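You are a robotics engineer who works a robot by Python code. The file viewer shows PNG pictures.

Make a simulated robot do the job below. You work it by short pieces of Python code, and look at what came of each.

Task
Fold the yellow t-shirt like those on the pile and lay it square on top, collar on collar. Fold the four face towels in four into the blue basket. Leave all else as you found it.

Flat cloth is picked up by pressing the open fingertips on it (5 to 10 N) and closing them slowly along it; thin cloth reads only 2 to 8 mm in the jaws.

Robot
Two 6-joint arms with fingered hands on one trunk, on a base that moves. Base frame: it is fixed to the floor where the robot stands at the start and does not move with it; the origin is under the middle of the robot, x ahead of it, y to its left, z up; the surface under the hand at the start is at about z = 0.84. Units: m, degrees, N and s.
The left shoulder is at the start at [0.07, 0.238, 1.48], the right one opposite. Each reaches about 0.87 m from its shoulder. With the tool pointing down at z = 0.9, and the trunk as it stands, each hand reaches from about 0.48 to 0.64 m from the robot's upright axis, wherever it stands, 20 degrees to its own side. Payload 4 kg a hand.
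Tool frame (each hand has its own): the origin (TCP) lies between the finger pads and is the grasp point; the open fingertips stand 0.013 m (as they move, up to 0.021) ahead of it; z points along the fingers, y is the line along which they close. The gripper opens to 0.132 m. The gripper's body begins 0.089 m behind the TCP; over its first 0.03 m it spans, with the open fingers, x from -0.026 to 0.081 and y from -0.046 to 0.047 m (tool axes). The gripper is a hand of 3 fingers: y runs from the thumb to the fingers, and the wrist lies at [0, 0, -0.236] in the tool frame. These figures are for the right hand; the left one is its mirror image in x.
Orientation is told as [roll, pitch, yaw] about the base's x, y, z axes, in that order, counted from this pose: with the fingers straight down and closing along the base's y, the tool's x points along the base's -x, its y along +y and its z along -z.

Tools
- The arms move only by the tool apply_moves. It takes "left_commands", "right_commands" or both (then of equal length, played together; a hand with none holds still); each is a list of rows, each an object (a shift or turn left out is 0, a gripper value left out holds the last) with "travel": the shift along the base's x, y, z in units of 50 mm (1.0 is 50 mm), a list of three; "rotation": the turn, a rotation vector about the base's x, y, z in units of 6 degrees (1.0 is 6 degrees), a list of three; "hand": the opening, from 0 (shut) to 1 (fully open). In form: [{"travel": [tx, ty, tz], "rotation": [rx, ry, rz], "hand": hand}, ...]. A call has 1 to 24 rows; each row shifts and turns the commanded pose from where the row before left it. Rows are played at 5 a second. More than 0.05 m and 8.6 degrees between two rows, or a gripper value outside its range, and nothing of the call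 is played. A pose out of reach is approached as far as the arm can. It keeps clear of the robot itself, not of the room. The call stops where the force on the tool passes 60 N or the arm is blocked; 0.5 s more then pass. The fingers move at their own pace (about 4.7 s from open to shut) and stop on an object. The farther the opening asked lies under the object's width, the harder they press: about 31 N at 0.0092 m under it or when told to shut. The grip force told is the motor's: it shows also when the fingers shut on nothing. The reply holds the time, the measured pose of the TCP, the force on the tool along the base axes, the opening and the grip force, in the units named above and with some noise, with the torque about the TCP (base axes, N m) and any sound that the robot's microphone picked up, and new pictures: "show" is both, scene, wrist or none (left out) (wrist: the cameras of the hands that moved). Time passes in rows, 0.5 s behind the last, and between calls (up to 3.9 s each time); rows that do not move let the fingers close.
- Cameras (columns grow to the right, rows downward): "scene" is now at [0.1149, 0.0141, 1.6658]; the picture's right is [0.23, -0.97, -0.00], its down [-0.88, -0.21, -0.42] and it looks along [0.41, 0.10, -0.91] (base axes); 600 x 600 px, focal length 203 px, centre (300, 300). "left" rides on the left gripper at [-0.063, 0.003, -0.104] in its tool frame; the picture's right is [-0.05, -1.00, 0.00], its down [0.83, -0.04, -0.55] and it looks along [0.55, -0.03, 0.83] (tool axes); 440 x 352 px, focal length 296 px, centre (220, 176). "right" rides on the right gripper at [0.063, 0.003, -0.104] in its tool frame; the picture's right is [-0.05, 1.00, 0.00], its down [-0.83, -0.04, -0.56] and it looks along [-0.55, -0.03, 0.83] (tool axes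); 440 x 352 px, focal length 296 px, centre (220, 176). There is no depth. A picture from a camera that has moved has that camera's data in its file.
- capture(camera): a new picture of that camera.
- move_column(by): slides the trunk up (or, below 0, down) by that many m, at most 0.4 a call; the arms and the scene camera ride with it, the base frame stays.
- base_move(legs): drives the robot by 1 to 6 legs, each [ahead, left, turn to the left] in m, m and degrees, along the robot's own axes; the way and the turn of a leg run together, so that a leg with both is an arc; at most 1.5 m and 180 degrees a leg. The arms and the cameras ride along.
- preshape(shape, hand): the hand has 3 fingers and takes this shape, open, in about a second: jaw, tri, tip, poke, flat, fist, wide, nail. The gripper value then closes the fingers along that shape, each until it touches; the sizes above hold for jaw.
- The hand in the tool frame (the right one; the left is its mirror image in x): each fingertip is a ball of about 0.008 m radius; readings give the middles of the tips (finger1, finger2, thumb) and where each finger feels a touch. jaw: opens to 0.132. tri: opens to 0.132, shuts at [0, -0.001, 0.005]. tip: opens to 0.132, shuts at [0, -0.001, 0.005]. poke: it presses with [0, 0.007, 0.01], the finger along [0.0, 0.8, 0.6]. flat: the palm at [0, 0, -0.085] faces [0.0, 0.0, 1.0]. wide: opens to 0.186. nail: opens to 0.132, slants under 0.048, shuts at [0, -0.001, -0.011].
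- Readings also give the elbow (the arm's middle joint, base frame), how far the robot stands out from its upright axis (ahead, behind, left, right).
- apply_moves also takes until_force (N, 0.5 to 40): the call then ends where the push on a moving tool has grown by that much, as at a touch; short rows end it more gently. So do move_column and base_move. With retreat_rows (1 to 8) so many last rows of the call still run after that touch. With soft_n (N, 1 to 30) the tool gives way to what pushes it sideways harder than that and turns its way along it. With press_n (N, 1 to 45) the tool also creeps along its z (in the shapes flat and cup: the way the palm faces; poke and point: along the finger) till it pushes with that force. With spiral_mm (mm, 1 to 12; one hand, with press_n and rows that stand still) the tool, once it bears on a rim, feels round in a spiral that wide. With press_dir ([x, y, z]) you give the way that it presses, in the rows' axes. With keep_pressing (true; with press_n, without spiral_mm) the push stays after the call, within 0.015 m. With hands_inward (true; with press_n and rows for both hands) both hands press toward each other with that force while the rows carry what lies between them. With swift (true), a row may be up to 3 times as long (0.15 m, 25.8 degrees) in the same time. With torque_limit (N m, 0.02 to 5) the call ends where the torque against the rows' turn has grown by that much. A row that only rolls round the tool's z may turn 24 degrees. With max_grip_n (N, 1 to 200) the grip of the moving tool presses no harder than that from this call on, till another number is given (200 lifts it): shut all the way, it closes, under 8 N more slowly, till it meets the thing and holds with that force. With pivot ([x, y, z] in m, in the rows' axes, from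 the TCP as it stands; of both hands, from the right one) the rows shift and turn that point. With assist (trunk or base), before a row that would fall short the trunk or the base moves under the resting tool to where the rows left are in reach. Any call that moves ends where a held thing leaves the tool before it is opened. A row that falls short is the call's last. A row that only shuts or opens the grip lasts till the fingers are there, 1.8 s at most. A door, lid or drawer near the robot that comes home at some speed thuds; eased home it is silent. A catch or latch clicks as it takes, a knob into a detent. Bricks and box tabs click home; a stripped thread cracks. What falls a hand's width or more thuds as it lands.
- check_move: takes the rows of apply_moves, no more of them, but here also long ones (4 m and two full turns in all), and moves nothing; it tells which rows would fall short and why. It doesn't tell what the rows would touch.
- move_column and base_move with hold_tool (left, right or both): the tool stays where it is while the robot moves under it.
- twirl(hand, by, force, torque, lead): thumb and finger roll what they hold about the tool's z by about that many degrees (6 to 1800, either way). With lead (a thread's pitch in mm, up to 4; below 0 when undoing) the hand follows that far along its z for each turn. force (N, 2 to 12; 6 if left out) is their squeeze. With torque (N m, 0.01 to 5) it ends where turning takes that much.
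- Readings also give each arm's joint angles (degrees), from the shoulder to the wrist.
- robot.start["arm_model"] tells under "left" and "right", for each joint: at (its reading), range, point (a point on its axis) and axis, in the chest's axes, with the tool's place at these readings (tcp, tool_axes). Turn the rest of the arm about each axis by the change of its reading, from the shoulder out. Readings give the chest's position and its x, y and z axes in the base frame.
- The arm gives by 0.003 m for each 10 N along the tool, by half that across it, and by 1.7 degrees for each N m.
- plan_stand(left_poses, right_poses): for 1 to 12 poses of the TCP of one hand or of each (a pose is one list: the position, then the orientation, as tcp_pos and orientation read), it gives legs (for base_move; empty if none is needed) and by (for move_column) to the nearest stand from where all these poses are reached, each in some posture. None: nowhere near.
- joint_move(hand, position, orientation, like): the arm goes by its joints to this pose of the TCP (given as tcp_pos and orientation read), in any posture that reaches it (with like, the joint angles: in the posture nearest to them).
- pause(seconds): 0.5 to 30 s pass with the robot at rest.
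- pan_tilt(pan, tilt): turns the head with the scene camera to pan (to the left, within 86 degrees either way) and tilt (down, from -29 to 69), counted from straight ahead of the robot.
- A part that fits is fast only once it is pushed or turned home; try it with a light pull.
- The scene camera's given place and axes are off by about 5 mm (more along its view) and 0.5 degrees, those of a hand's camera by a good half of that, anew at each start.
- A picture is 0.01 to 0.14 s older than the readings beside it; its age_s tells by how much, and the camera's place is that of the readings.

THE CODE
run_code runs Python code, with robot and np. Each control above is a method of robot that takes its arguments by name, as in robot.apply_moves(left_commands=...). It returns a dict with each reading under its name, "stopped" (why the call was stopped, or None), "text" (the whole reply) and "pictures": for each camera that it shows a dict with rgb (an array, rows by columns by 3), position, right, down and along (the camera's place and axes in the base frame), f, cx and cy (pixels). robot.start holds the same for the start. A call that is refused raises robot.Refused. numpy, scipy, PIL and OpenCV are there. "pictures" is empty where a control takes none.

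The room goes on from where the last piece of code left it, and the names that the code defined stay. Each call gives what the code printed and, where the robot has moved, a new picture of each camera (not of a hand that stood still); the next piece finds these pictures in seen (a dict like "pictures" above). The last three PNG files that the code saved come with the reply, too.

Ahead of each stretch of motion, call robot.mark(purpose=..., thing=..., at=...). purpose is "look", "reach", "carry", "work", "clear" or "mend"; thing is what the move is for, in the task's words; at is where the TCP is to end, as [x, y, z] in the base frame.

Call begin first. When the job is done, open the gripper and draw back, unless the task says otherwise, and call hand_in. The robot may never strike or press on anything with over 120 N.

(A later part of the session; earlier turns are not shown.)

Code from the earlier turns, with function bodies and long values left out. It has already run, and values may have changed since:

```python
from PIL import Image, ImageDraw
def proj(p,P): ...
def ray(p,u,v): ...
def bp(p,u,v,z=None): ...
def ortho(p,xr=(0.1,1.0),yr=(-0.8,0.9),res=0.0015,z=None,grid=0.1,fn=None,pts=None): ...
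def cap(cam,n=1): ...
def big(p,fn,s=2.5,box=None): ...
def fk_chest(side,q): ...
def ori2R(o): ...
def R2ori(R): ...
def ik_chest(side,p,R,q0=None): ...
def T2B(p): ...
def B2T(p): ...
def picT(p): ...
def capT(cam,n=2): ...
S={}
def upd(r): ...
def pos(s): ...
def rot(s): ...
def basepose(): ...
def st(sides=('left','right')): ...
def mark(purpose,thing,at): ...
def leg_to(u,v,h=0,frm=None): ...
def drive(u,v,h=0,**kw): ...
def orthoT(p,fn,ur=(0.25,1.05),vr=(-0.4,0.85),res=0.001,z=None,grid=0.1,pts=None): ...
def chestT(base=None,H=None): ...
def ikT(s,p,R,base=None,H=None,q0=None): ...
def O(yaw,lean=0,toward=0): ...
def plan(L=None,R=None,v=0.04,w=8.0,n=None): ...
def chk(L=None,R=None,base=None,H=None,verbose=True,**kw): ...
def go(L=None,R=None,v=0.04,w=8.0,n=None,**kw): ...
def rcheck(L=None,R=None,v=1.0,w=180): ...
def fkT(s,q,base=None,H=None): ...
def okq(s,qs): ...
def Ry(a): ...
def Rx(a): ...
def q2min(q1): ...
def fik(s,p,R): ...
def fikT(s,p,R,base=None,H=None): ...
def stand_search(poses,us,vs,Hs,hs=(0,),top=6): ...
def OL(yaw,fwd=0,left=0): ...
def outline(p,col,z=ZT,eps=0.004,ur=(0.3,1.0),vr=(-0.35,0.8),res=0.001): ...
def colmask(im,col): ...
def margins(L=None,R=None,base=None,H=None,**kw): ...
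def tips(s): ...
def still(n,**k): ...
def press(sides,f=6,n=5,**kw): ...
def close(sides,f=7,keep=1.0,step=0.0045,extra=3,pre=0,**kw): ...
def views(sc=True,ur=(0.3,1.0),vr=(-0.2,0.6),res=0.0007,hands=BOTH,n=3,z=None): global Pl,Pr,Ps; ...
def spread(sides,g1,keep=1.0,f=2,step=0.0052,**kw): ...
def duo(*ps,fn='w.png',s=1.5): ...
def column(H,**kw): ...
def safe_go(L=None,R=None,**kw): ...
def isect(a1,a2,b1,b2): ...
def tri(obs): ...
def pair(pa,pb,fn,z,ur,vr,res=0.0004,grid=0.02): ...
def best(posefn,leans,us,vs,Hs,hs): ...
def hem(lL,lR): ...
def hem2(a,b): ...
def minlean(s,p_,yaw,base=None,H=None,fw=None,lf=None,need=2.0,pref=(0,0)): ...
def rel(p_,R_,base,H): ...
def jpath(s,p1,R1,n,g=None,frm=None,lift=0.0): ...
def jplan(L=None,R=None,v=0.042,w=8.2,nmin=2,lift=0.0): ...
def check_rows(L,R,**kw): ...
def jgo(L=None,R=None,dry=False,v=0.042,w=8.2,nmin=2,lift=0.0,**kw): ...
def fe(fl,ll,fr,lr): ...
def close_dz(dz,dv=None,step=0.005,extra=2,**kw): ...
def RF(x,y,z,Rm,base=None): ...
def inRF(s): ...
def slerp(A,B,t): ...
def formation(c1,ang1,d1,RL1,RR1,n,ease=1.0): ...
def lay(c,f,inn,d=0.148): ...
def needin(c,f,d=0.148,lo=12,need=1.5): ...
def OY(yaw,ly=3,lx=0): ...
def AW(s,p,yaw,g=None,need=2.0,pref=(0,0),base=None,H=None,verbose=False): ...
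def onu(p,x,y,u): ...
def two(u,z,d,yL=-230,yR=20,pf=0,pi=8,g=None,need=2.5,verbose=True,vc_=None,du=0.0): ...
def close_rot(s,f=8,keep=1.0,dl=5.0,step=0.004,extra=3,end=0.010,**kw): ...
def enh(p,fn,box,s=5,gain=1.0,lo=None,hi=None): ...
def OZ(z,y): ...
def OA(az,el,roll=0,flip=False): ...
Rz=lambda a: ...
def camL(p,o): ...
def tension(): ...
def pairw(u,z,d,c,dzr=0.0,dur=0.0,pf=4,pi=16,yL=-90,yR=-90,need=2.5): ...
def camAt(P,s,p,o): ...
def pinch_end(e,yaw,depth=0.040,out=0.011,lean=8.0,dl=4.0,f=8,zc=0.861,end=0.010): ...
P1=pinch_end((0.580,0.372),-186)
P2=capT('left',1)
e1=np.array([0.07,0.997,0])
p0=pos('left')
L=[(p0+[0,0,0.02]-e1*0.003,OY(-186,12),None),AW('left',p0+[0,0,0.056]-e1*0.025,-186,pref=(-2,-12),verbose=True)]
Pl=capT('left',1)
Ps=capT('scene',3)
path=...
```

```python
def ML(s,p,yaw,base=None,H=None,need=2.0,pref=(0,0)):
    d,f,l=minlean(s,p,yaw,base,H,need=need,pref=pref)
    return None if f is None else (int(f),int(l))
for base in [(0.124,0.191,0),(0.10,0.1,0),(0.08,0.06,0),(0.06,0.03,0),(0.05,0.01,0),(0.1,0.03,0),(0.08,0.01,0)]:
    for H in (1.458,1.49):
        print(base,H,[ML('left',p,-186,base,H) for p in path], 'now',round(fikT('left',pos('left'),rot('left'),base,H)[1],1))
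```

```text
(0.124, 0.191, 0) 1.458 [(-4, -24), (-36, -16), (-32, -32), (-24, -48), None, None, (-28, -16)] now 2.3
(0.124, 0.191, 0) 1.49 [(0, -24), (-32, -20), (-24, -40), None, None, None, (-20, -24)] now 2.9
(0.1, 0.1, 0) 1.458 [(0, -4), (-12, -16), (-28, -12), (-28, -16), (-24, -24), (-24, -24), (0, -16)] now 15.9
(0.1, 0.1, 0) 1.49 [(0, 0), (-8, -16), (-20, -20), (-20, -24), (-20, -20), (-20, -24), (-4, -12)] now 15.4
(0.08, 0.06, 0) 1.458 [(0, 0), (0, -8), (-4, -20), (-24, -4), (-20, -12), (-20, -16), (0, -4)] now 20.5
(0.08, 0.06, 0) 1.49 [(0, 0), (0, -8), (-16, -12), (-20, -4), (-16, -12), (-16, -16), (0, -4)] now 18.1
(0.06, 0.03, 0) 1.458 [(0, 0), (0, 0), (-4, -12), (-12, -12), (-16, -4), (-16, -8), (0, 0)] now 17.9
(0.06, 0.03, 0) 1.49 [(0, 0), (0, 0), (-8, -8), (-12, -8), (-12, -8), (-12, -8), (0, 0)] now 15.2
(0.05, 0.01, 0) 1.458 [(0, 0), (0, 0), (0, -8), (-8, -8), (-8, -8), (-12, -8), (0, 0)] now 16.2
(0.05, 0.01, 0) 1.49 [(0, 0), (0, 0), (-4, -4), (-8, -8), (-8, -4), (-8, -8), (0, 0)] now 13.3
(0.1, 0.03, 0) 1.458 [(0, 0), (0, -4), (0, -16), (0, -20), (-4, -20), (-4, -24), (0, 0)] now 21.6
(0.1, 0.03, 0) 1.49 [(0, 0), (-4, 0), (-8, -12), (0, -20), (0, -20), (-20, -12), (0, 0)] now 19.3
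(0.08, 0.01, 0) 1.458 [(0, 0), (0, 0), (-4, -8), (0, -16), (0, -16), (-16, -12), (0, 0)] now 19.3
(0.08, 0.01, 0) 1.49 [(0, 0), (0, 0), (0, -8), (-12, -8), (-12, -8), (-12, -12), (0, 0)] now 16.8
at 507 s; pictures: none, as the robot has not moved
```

```python
mark('work','teal face towel',(0.558,0.14,0.885))
drive(0.05,0.01,0,hold_tool='left'); st()
Ps=capT('scene',3); orthoT(Ps,'o0.png',ur=(0.42,0.72),vr=(0.03,0.42),res=0.0004,z=0.846,grid=0.05)
print([ML('left',p,-186) for p in path])
```

```text
left pos [0.575  0.3189 0.9095] ori [ 16.6  -0.6 174. ] F [ 0.5 -0.2  0.2] open 0.0124 grip 31.1 q [24.6, 16.1, 0.0, 60.0, 30.6, -90.1, -104.3]
right pos [ 0.5044 -0.1519  1.0003] ori [ 14.2  -3.4 -20.4] F [-0.7 -0.1  0.5] open 0.0366 grip 0.0 q [3.4, -6.3, 0.0, 108.2, 6.0, -103.5, -68.5]
t 512.4 base [ 0.047  0.009 -0.1  ] H 1.4579 stopped: None
[(0, 0), (0, 0), (-4, -4), (-8, -8), (-8, -8), (-12, -4), (0, 0)]
at 512 s; pictures: scene, right, o0.png
```

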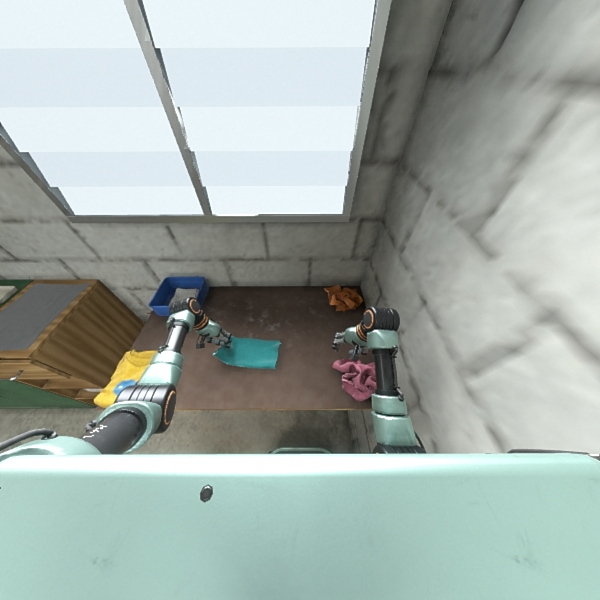

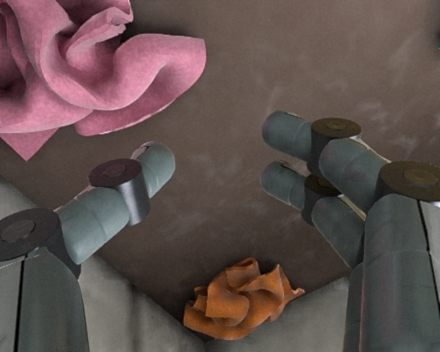

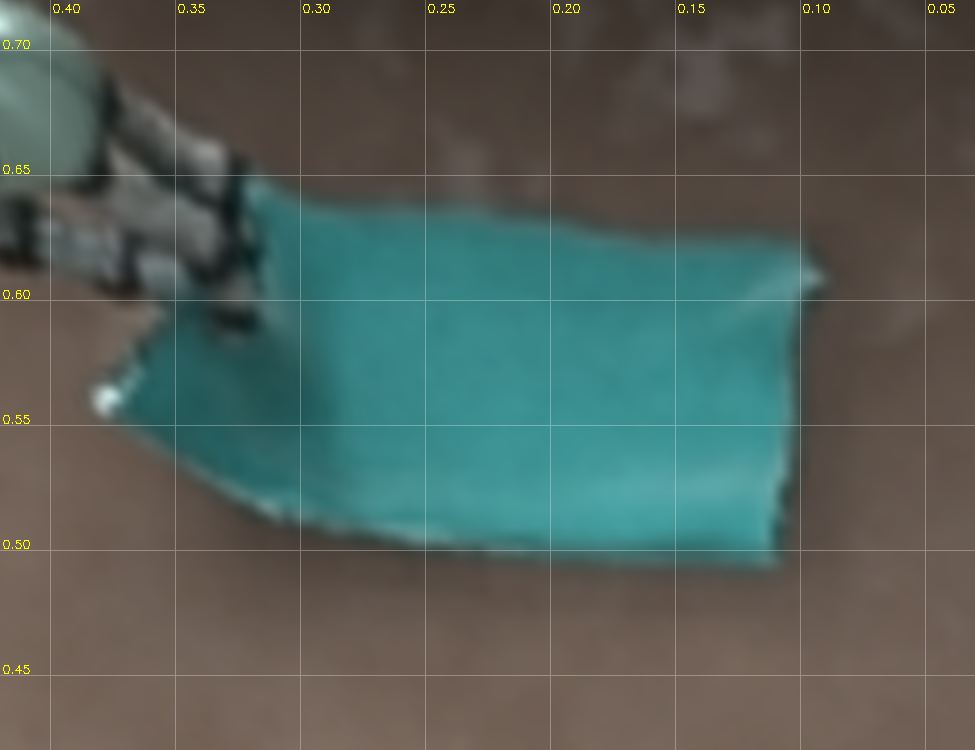

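```python
Pr_p1=capT('right',3)
L=[AW('left',(0.573,0.29,0.925),-186,None,pref=(0,-8),verbose=True),AW('left',(0.567,0.22,0.922),-186,None,pref=(0,-2),verbose=True),AW('left',(0.562,0.168,0.905),-186,None,pref=(0,0),verbose=True),AW('left',(0.56,0.15,0.888),-186,None,pref=(0,0),verbose=True)]
safe_go(L,None,v=[0.025,0.028,0.025,0.018]); st(['left'])
views(ur=(0.42,0.72),vr=(0.03,0.42),res=0.0004,z=0.85,hands=('left',))
```

```text
left [0.573 0.29  0.925] -186 0 -8
left [0.567 0.22  0.922] -186 0 -2
left [0.562 0.168 0.905] -186 -4 -4
left [0.56  0.15  0.888] -186 -6 -6
left pos [0.5605 0.1489 0.8878] ori [  6.6  -5.2 173.9] F [ 0.7 -0.1  0. ] open 0.0094 grip 30.9 q [23.4, -8.3, 0.0, 61.6, -1.2, -90.5, -91.9]
t 514.8 base [ 0.047  0.009 -0.1  ] H 1.4579 stopped: None
at 515 s; pictures: scene, left, o0.png, w.png
```

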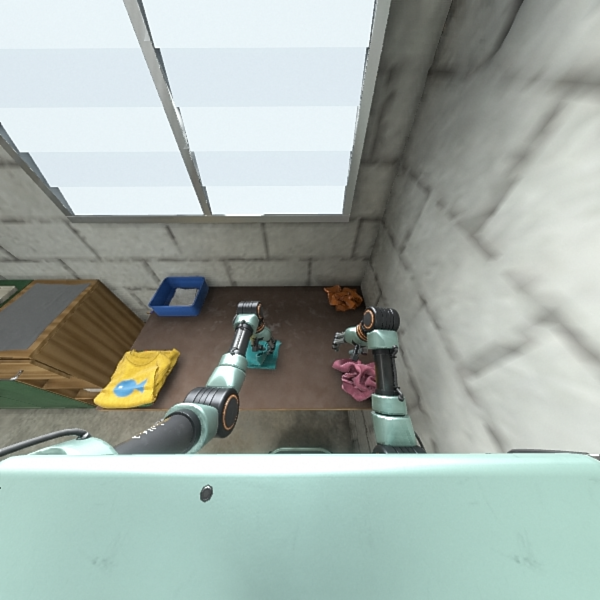

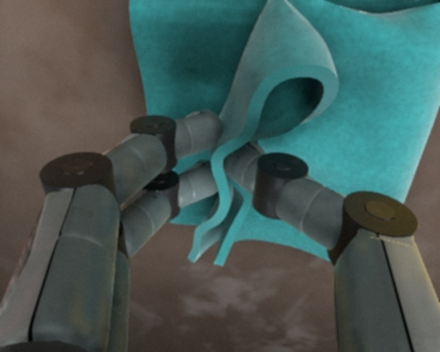

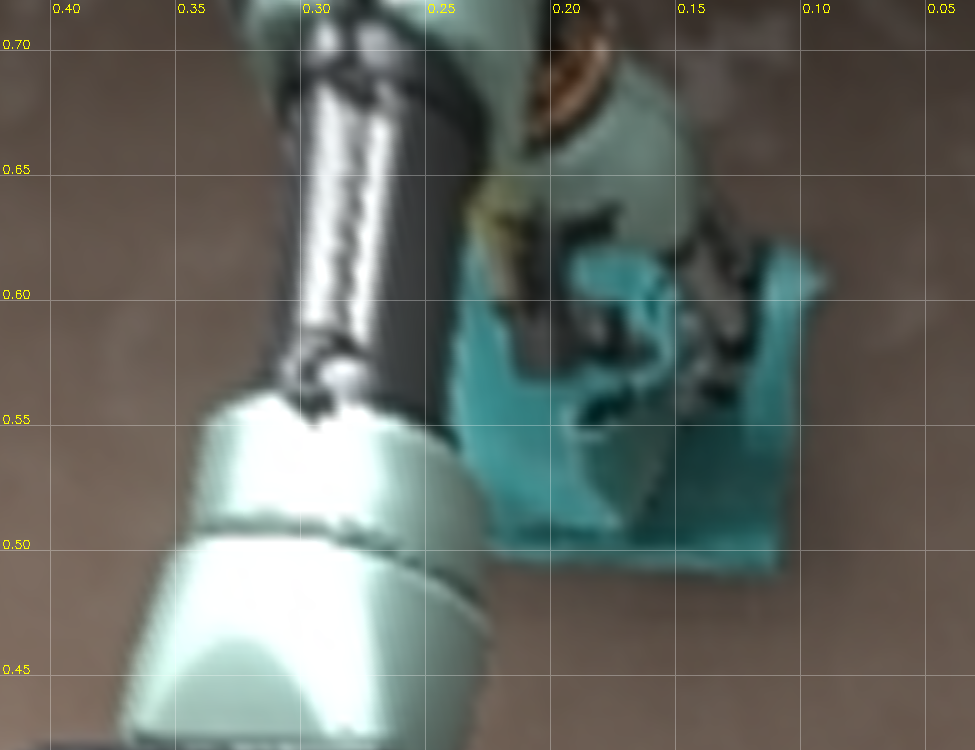

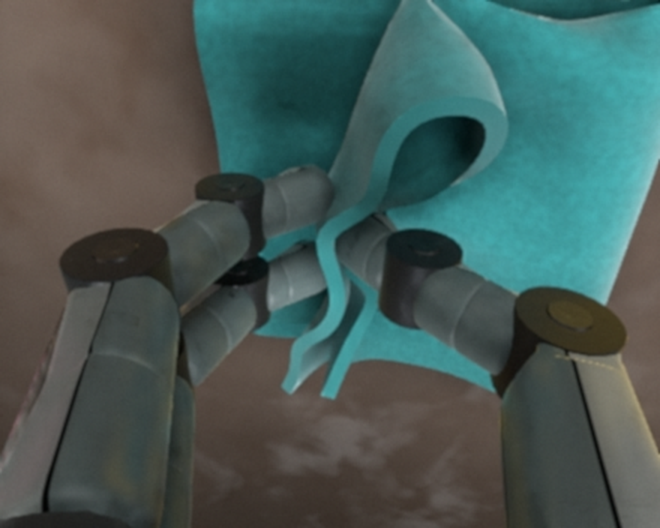

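```python
L=[AW('left',(0.559,0.142,0.874),-186,None,pref=(0,0),verbose=True)]
safe_go(L,None,v=0.008)
mark('clear','teal face towel',(0.56,0.16,0.94))
L=[AW('left',(0.558,0.129,0.875),-186,0.026,pref=(-8,-6),verbose=True)]
safe_go(L,None,n=4); st(['left'])
Pl=capT('left',2); duo(Pl)
```

```text
left [0.559 0.142 0.874] -186 -6 -6
left [0.558 0.129 0.875] -186 -10 -6
left pos [0.5575 0.1292 0.8748] ori [  7.   -9.3 173.4] F [0.8 0.4 0.6] open 0.0297 grip 0.1 q [28.3, -9.7, 0.0, 50.8, -1.8, -88.7, -90.3]
t 517.1 base [ 0.047  0.009 -0.1  ] H 1.4579 stopped: None
at 518 s; pictures: scene, left, w.png
```

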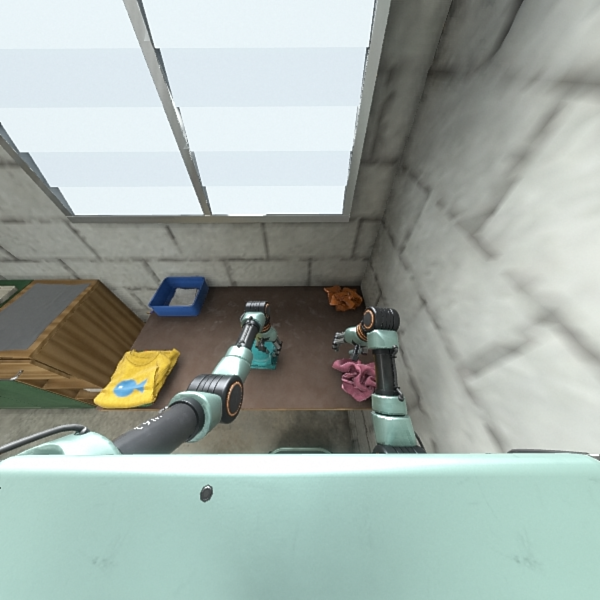

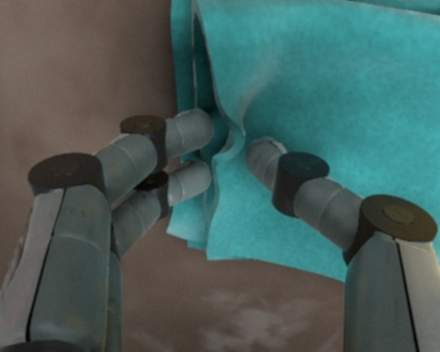

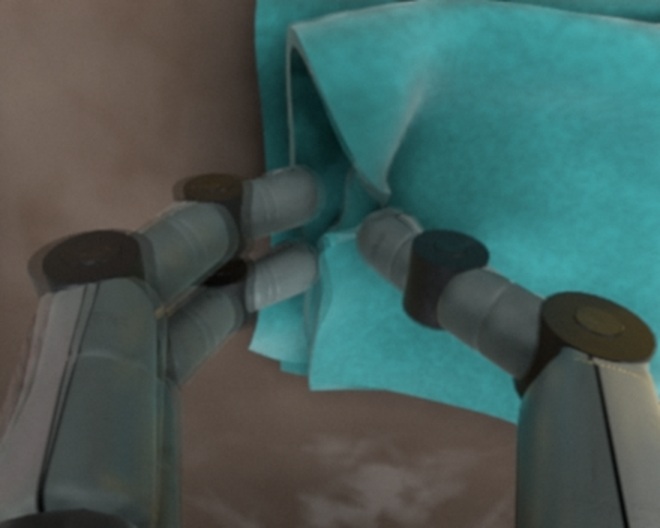

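```python
L=[AW('left',(0.559,0.131,0.905),-186,0.034,pref=(-8,-6),verbose=True)]
safe_go(L,None,v=0.018)
mark('reach','teal face towel',(0.565,0.232,0.864))
L=[AW('left',(0.563,0.18,0.93),-186,0.04,pref=(-2,-10),verbose=True),((0.566,0.235,0.925),OY(-184,16),0.04)]
safe_go(L,None,v=0.035); st(['left'])
views(ur=(0.42,0.72),vr=(0.03,0.42),res=0.0004,z=0.855,hands=('left',))
orthoT(Pl,'o1.png',ur=(0.44,0.68),vr=(0.06,0.32),res=0.0004,z=0.858,grid=0.02)
```

```text
left [0.559 0.131 0.905] -186 -10 -8
left [0.563 0.18  0.93 ] -186 -2 -10
left pos [0.566  0.2356 0.9257] ori [ 16.    0.  175.9] F [ 0.7 -0.3  0.5] open 0.0393 grip 0.0 q [19.5, 7.2, 0.0, 73.1, 22.8, -94.2, -95.0]
t 520.9 base [ 0.047  0.009 -0.1  ] H 1.4579 stopped: None
at 521 s; pictures: scene, left, o0.png, w.png, o1.png
```

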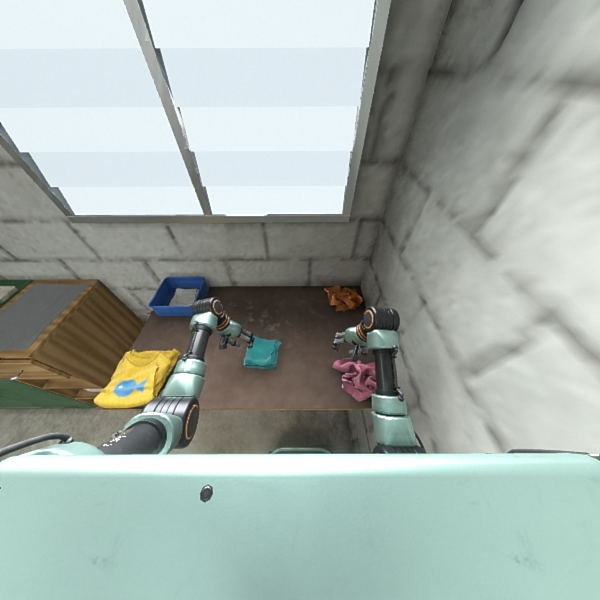

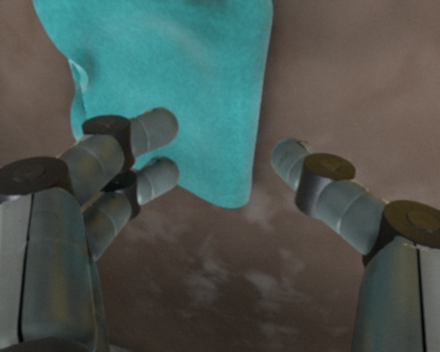

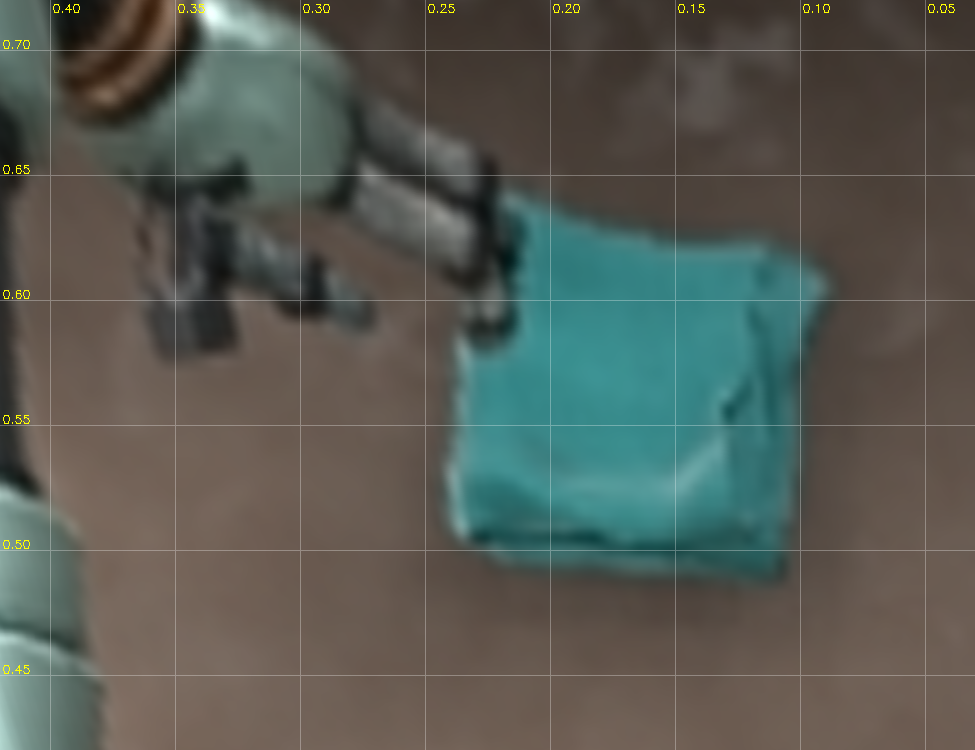

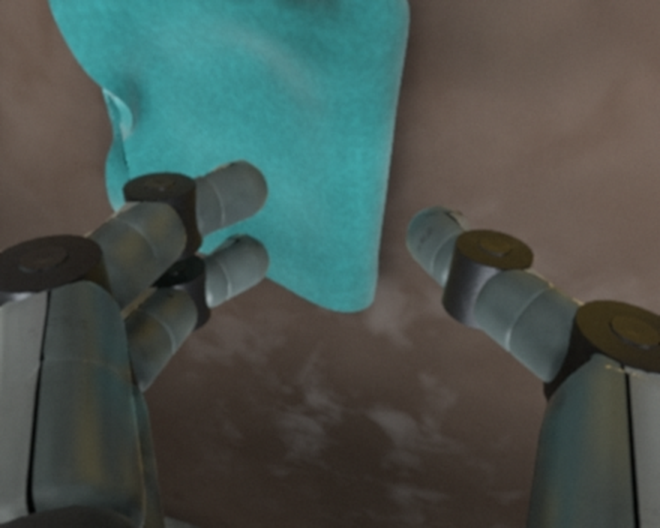

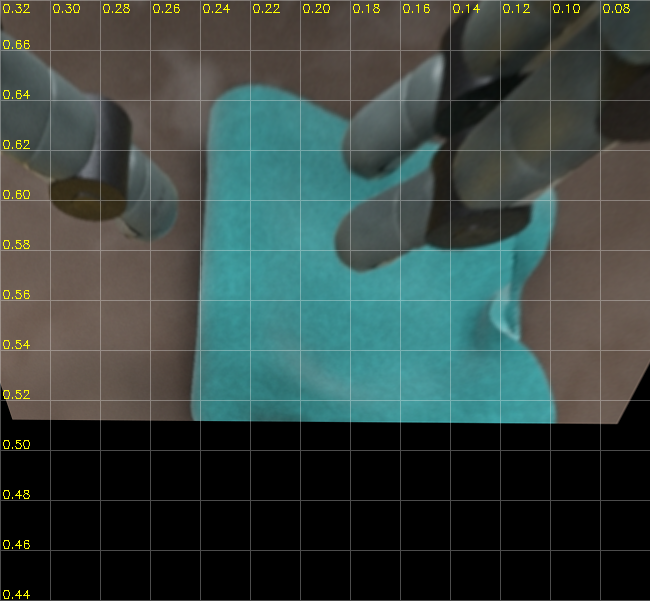

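```python
def pinch_fold(e,yaw,g=0.040,lean=16,dl=9,f=7,out=0.012,zc=0.864,end=0.015):
    yd=np.array([np.cos(np.radians(yaw+90)),np.sin(np.radians(yaw+90))])
    w=(g+0.016)*np.cos(np.radians(lean)); tc=np.array(e)-yd*out+yd*(w/2-0.0013)
    L=[((*tc,zc+0.022),OY(yaw,lean),g),((*tc,zc),OY(yaw,lean),g)]
    safe_go(L,None,v=[0.03,0.014])
    press(['left'],f,4)
    print('pressed',tips('left').round(4).tolist(),B2T(S['left_ft_force']).round(1)); P1=capT('left',1)
    close_rot('left',f,keep=1.0,dl=dl,end=end)
    print('closed',tips('left').round(4).tolist(),S['left_opening'],S['left_gripper_force'])
    return P1
print(margins([((0.568,0.226,0.864),OY(-183,16),0.04),((0.568,0.213,0.864),OY(-183,25),0.04)],None))
P1=pinch_fold((0.568,0.240),-183); st(['left'])
Pl=capT('left',2); duo(P1,Pl)
```

```text
{'left': (13.3, 3, 4)}
pressed [[0.554, 0.1989, 0.8645], [0.5784, 0.1975, 0.8646], [0.5678, 0.2527, 0.8511]] [-1.2  1.2  6.6]
closed [[0.5554, 0.2032, 0.8625], [0.5789, 0.2014, 0.8615], [0.5673, 0.2216, 0.8556]] 0.0131 31.1
left pos [0.5676 0.2142 0.8602] ori [ 24.8  -0.2 177. ] F [1.4 2.7 6.4] open 0.0131 grip 31.1 q [23.8, 7.2, 0.0, 52.3, 31.6, -80.8, -102.3]
t 526.3 base [ 0.047  0.009 -0.1  ] H 1.4579 stopped: None
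at 526 s; pictures: scene, left, w.png
```

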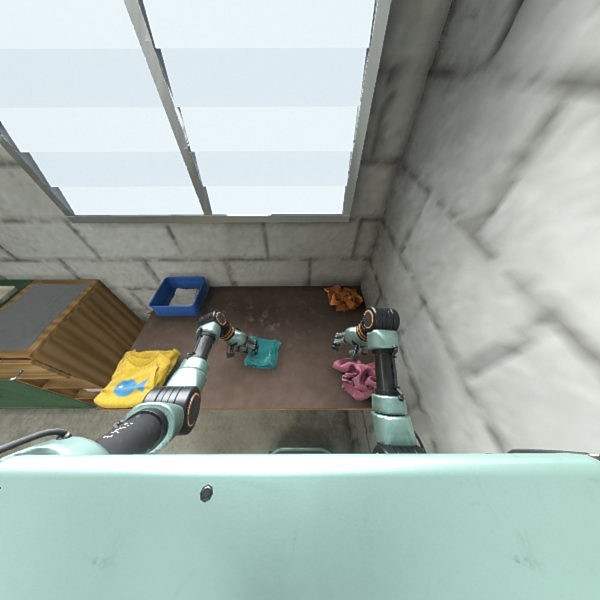

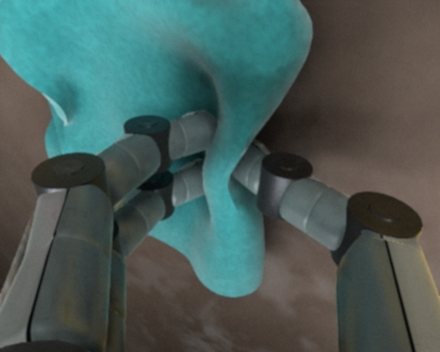

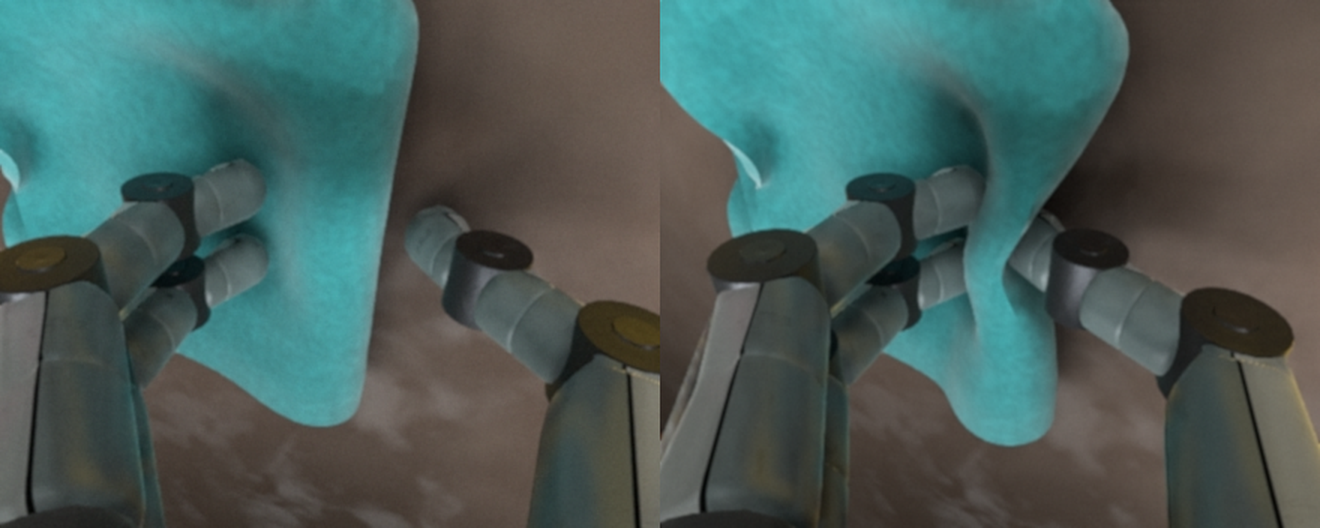

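```python
mark('carry','teal face towel',(0.868,0.655,0.89))
BS=(0.205,0.23,0); HB=1.38
pB,RB=rel((0.865,0.465,0.995),OL(-180,4,-14),BS,HB); print(pB,R2ori(RB))
L=[((0.572,0.213,0.90),OY(-183,20),None),((0.60,0.205,0.975),OY(-182,14),None),(pB,RB,None)]
print(margins(L,None))
safe_go(L,None,v=[0.018,0.03,0.04]); st(['left'])
Ps=capT('scene',3); Pl=capT('left',2); Pr=capT('right',2); duo(Pl,Pr)
c=proj(Ps,pos('left'))[0]; enh(Ps,'o0.png',(int(c[0])-50,int(c[1])-35,int(c[0])+50,int(c[1])+55),s=7)
```

```text
[0.70395344 0.24173253 1.07386404] [  14.05660472    4.05927296 -179.74282908]
{'left': (13.4, 4, 9)}
left pos [0.7039 0.2383 1.0706] ori [  14.1    4.3 -179.9] F [ 0.7 -0.1 -0.2] open 0.0122 grip 31.0 q [46.4, 5.6, 0.0, 56.4, 18.4, -98.9, -90.6]
t 529.5 base [ 0.047  0.009 -0.1  ] H 1.4579 stopped: None
at 530 s; pictures: scene, left, w.png, o0.png
```

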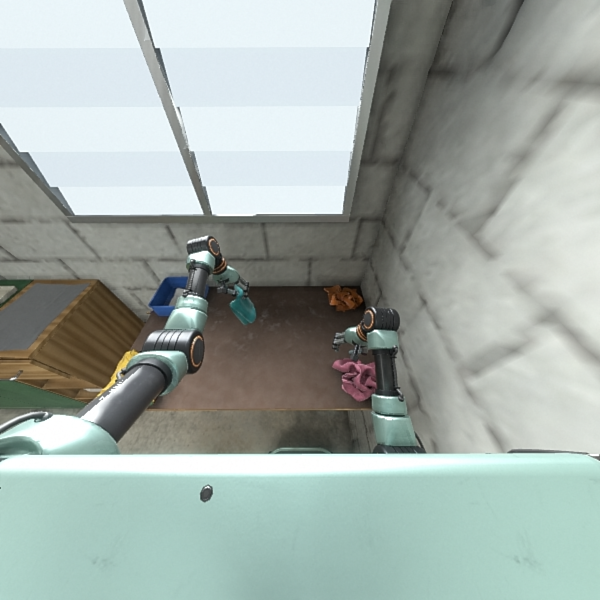

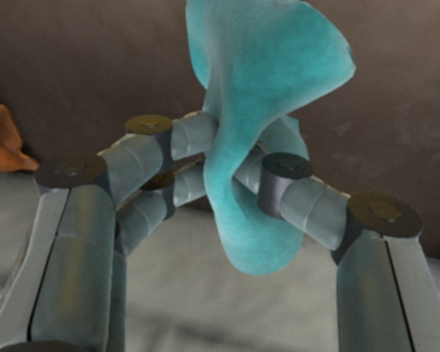

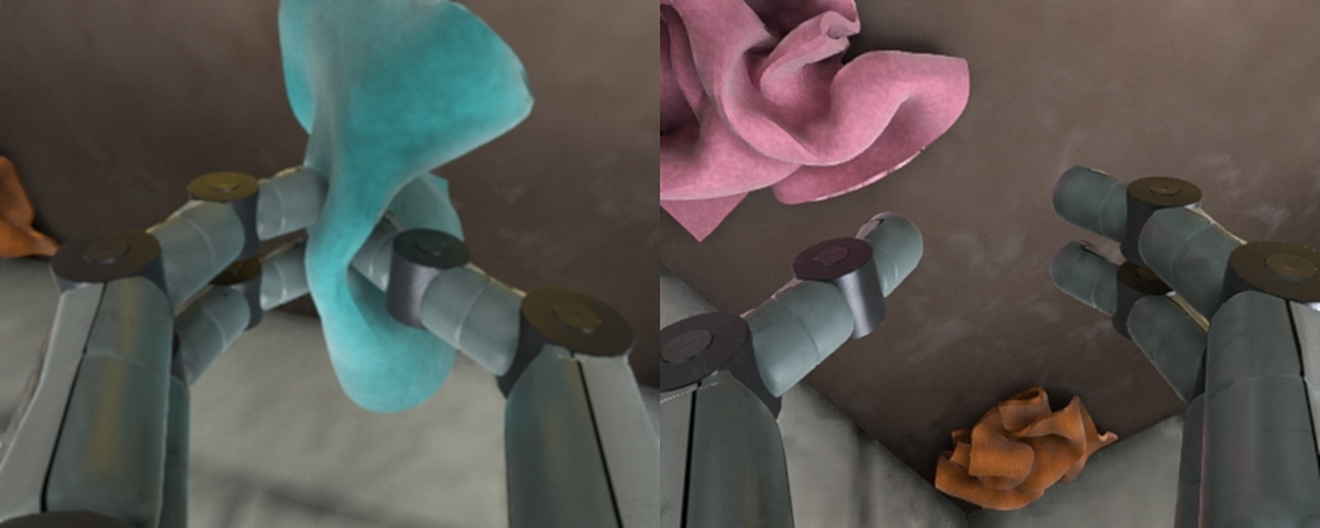

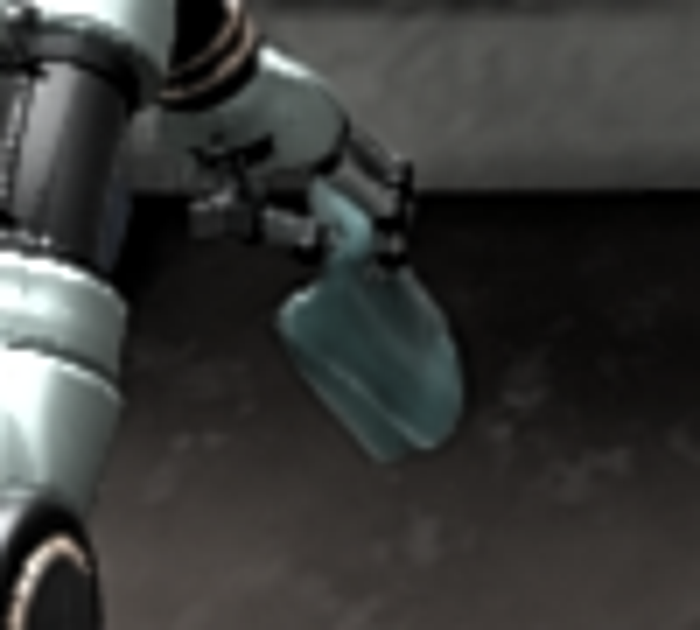

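```python
Pr_p1=Pr; Ps_p1=Ps
drive(*BS); column(HB); st()
views(ur=(0.7,1.02),vr=(0.35,0.8),res=0.0005,z=0.92)
```

```text
left pos [0.8626 0.4592 0.9944] ori [  14.3    4.  -179.8] F [ 0.7 -0.1  0.1] open 0.0122 grip 30.8 q [46.6, 5.7, 0.0, 56.4, 18.7, -99.3, -90.5]
right pos [0.6649 0.0687 0.9229] ori [ 14.2  -3.4 -20.3] F [-0.4  0.1  0.6] open 0.0366 grip 0.1 q [3.4, -6.4, 0.0, 108.4, 5.9, -103.6, -68.5]
t 535.0 base [0.208 0.23  0.   ] H 1.3798 stopped: None
at 535 s; pictures: scene, right, left, o0.png, w.png
```

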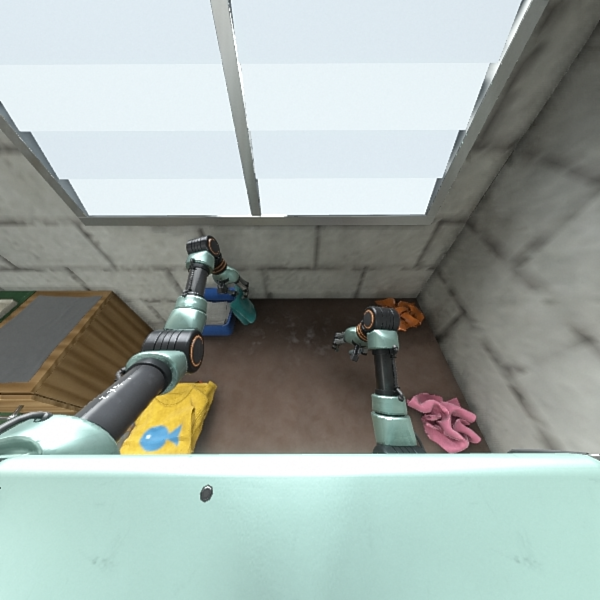

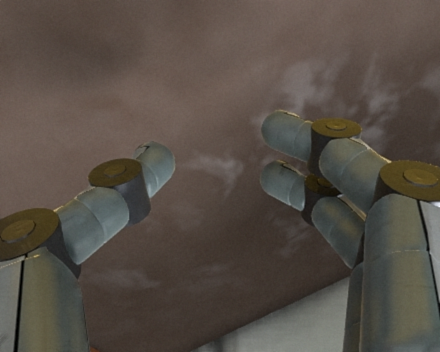

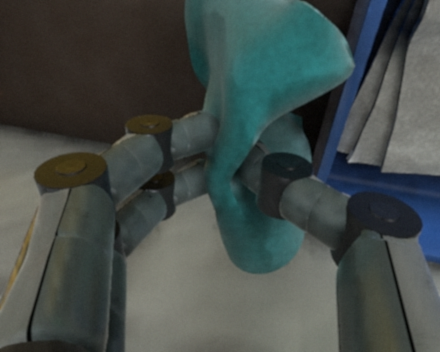

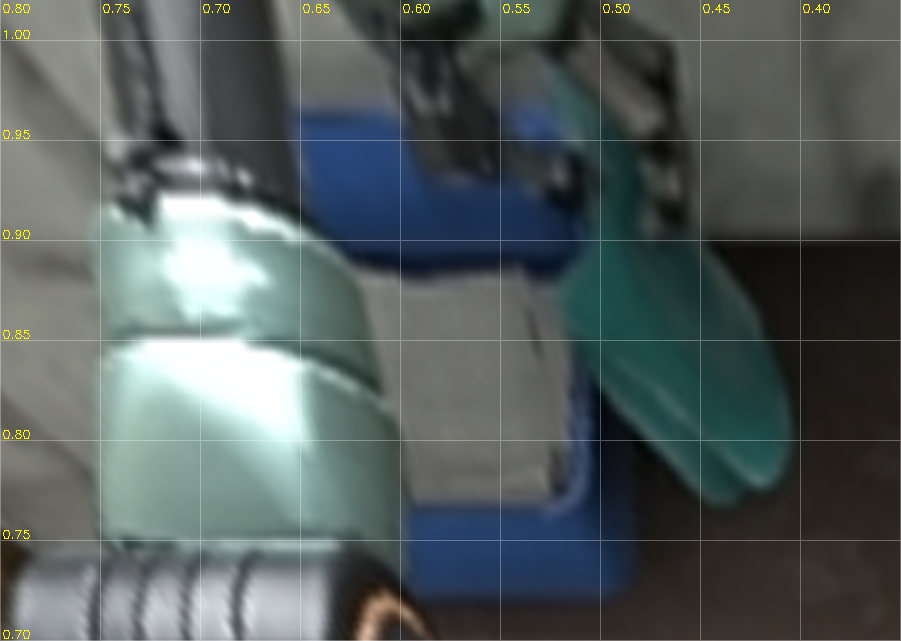

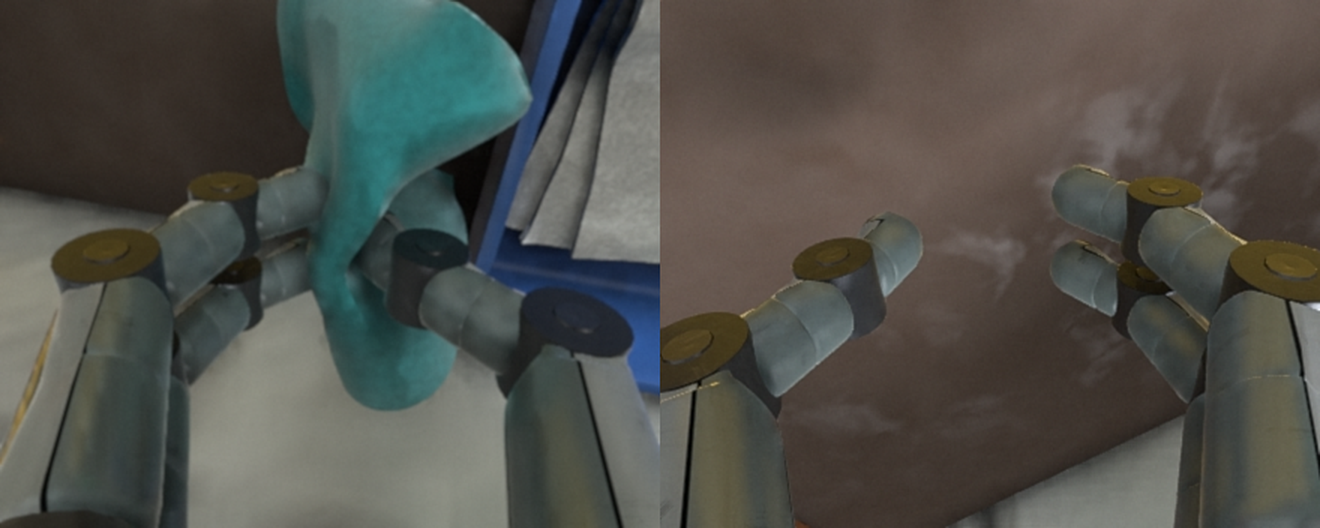

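```python
L=[((0.865,0.51,0.981),OL(-180,4,-14),None),((0.867,0.575,0.963),OL(-180,4,-12),None),((0.867,0.630,0.936),OL(-180,5,-2),None),((0.867,0.660,0.903),OL(-180,8,8),None)]
print(margins(L,None))
safe_go(L,None,v=[0.03,0.028,0.022,0.016]); st(['left'])
views(ur=(0.7,1.02),vr=(0.35,0.8),res=0.0005,z=0.88,hands=('left',))
```

```text
{'left': (5.8, 5, 8)}
left pos [0.8669 0.6604 0.9017] ori [ -7.9   8.1 179.2] F [ 0.3 -0.5  0.5] open 0.0115 grip 31.2 q [48.9, 15.7, 0.0, 33.6, 4.3, -73.9, -102.0]
t 538.4 base [0.208 0.23  0.   ] H 1.3799 stopped: None
at 539 s; pictures: scene, left, o0.png, w.png
```

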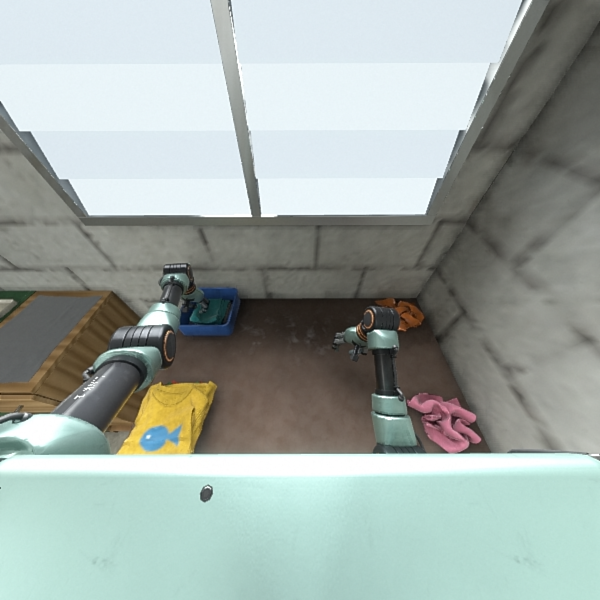

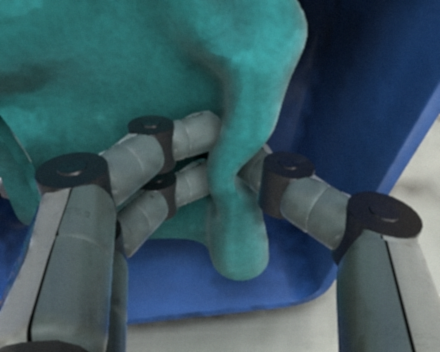

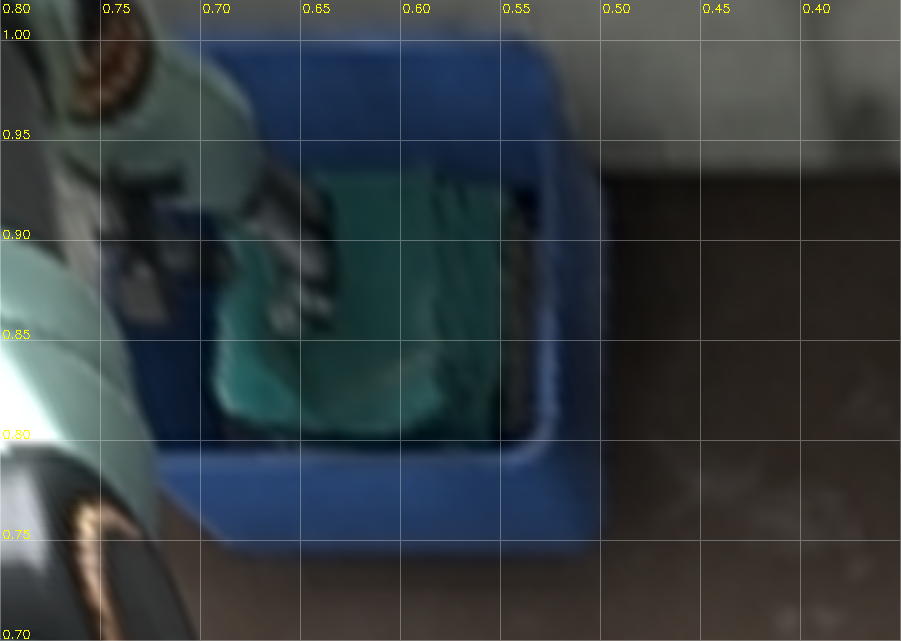

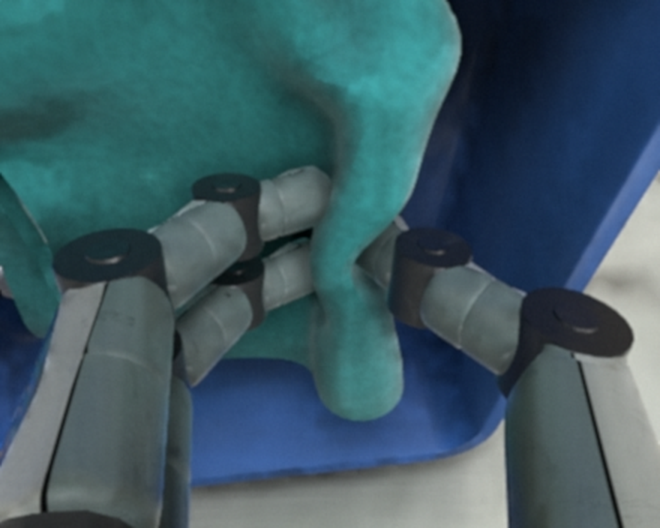

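```python
safe_go([((0.868,0.654,0.890),OL(-180,8,8),None)],None,v=0.008)
mark('clear','teal face towel',(0.85,0.63,0.985))
safe_go([((0.868,0.655,0.891),OL(-180,8,8),0.030)],None,n=5); st(['left'])
P1=capT('left',1)
safe_go([((0.866,0.655,0.925),OL(-180,7,6),0.030),((0.85,0.63,0.985),OL(-180,4,-4),0.030)],None,v=[0.018,0.035]); st(['left'])
views(ur=(0.7,1.02),vr=(0.35,0.8),res=0.0005,z=0.885,hands=('left',)); duo(P1,Pl)
```

```text
left pos [0.8677 0.6549 0.8913] ori [ -7.7   8.  179.7] F [0.2 0.9 3.1] open 0.0334 grip 0.0 q [50.5, 14.9, 0.0, 29.0, 3.5, -71.0, -101.3]
t 541.3 base [0.208 0.23  0.   ] H 1.3799 stopped: None
left pos [0.8497 0.6296 0.985 ] ori [  3.8   4.1 180. ] F [ 0.6 -0.   0.2] open 0.0294 grip 0.2 q [47.9, 19.1, 0.0, 50.2, 17.4, -96.1, -101.7]
t 542.8 base [0.208 0.23  0.   ] H 1.3799 stopped: None
at 543 s; pictures: scene, left, o0.png, w.png
```

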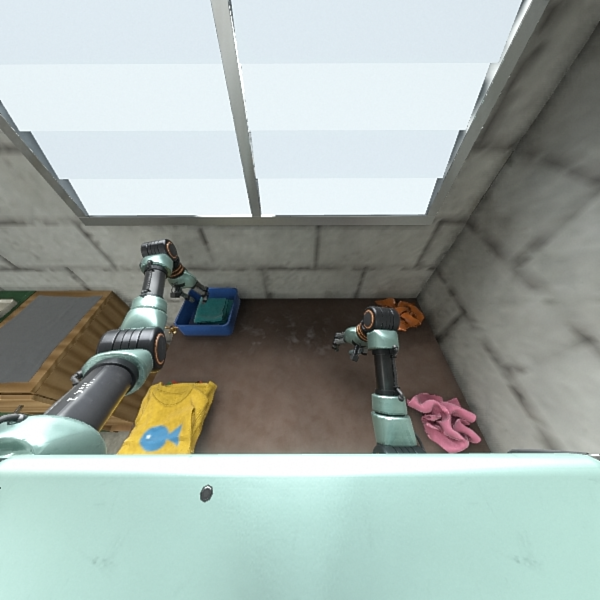

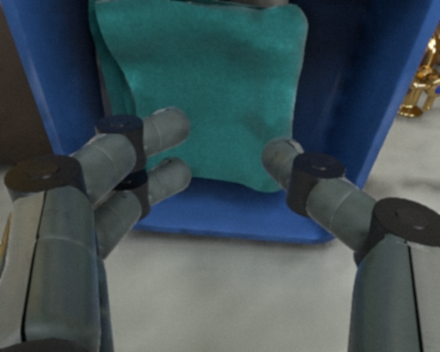

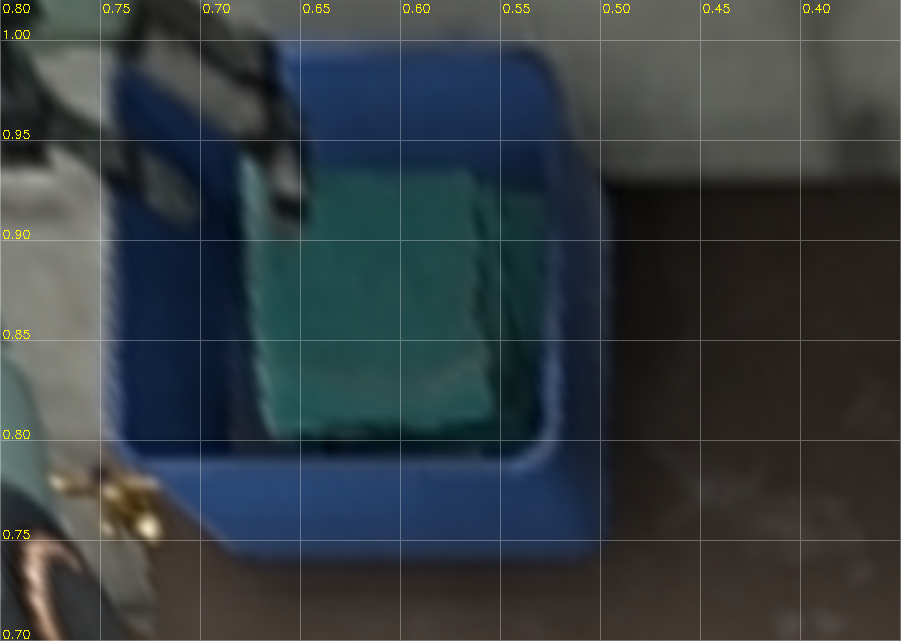

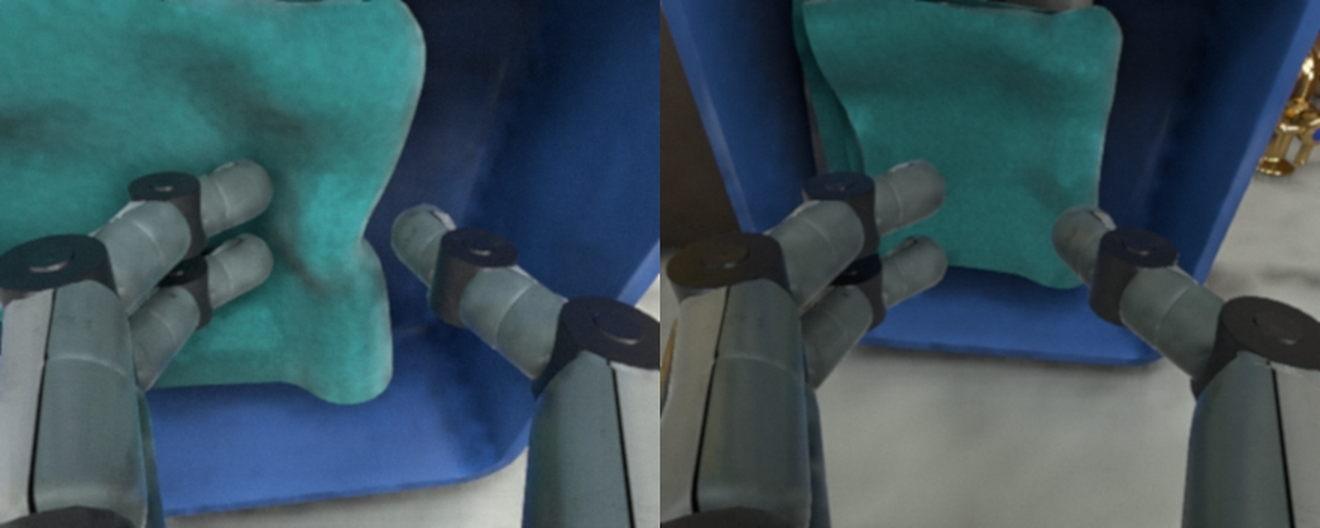

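```python
Ps_p2=capT('scene',6)
orthoT(Ps_p2,'o0.png',ur=(0.33,0.60),vr=(-0.37,-0.08),res=0.0003,z=0.85,grid=0.05)
orthoT(Pr_p1,'o1.png',ur=(0.33,0.60),vr=(-0.37,-0.08),res=0.0003,z=0.85,grid=0.05)
enh(Pr_p1,'o2.png',(0,0,230,180),s=4.5)
```

```text
at 543 s; pictures: o0.png, o1.png, o2.png
```

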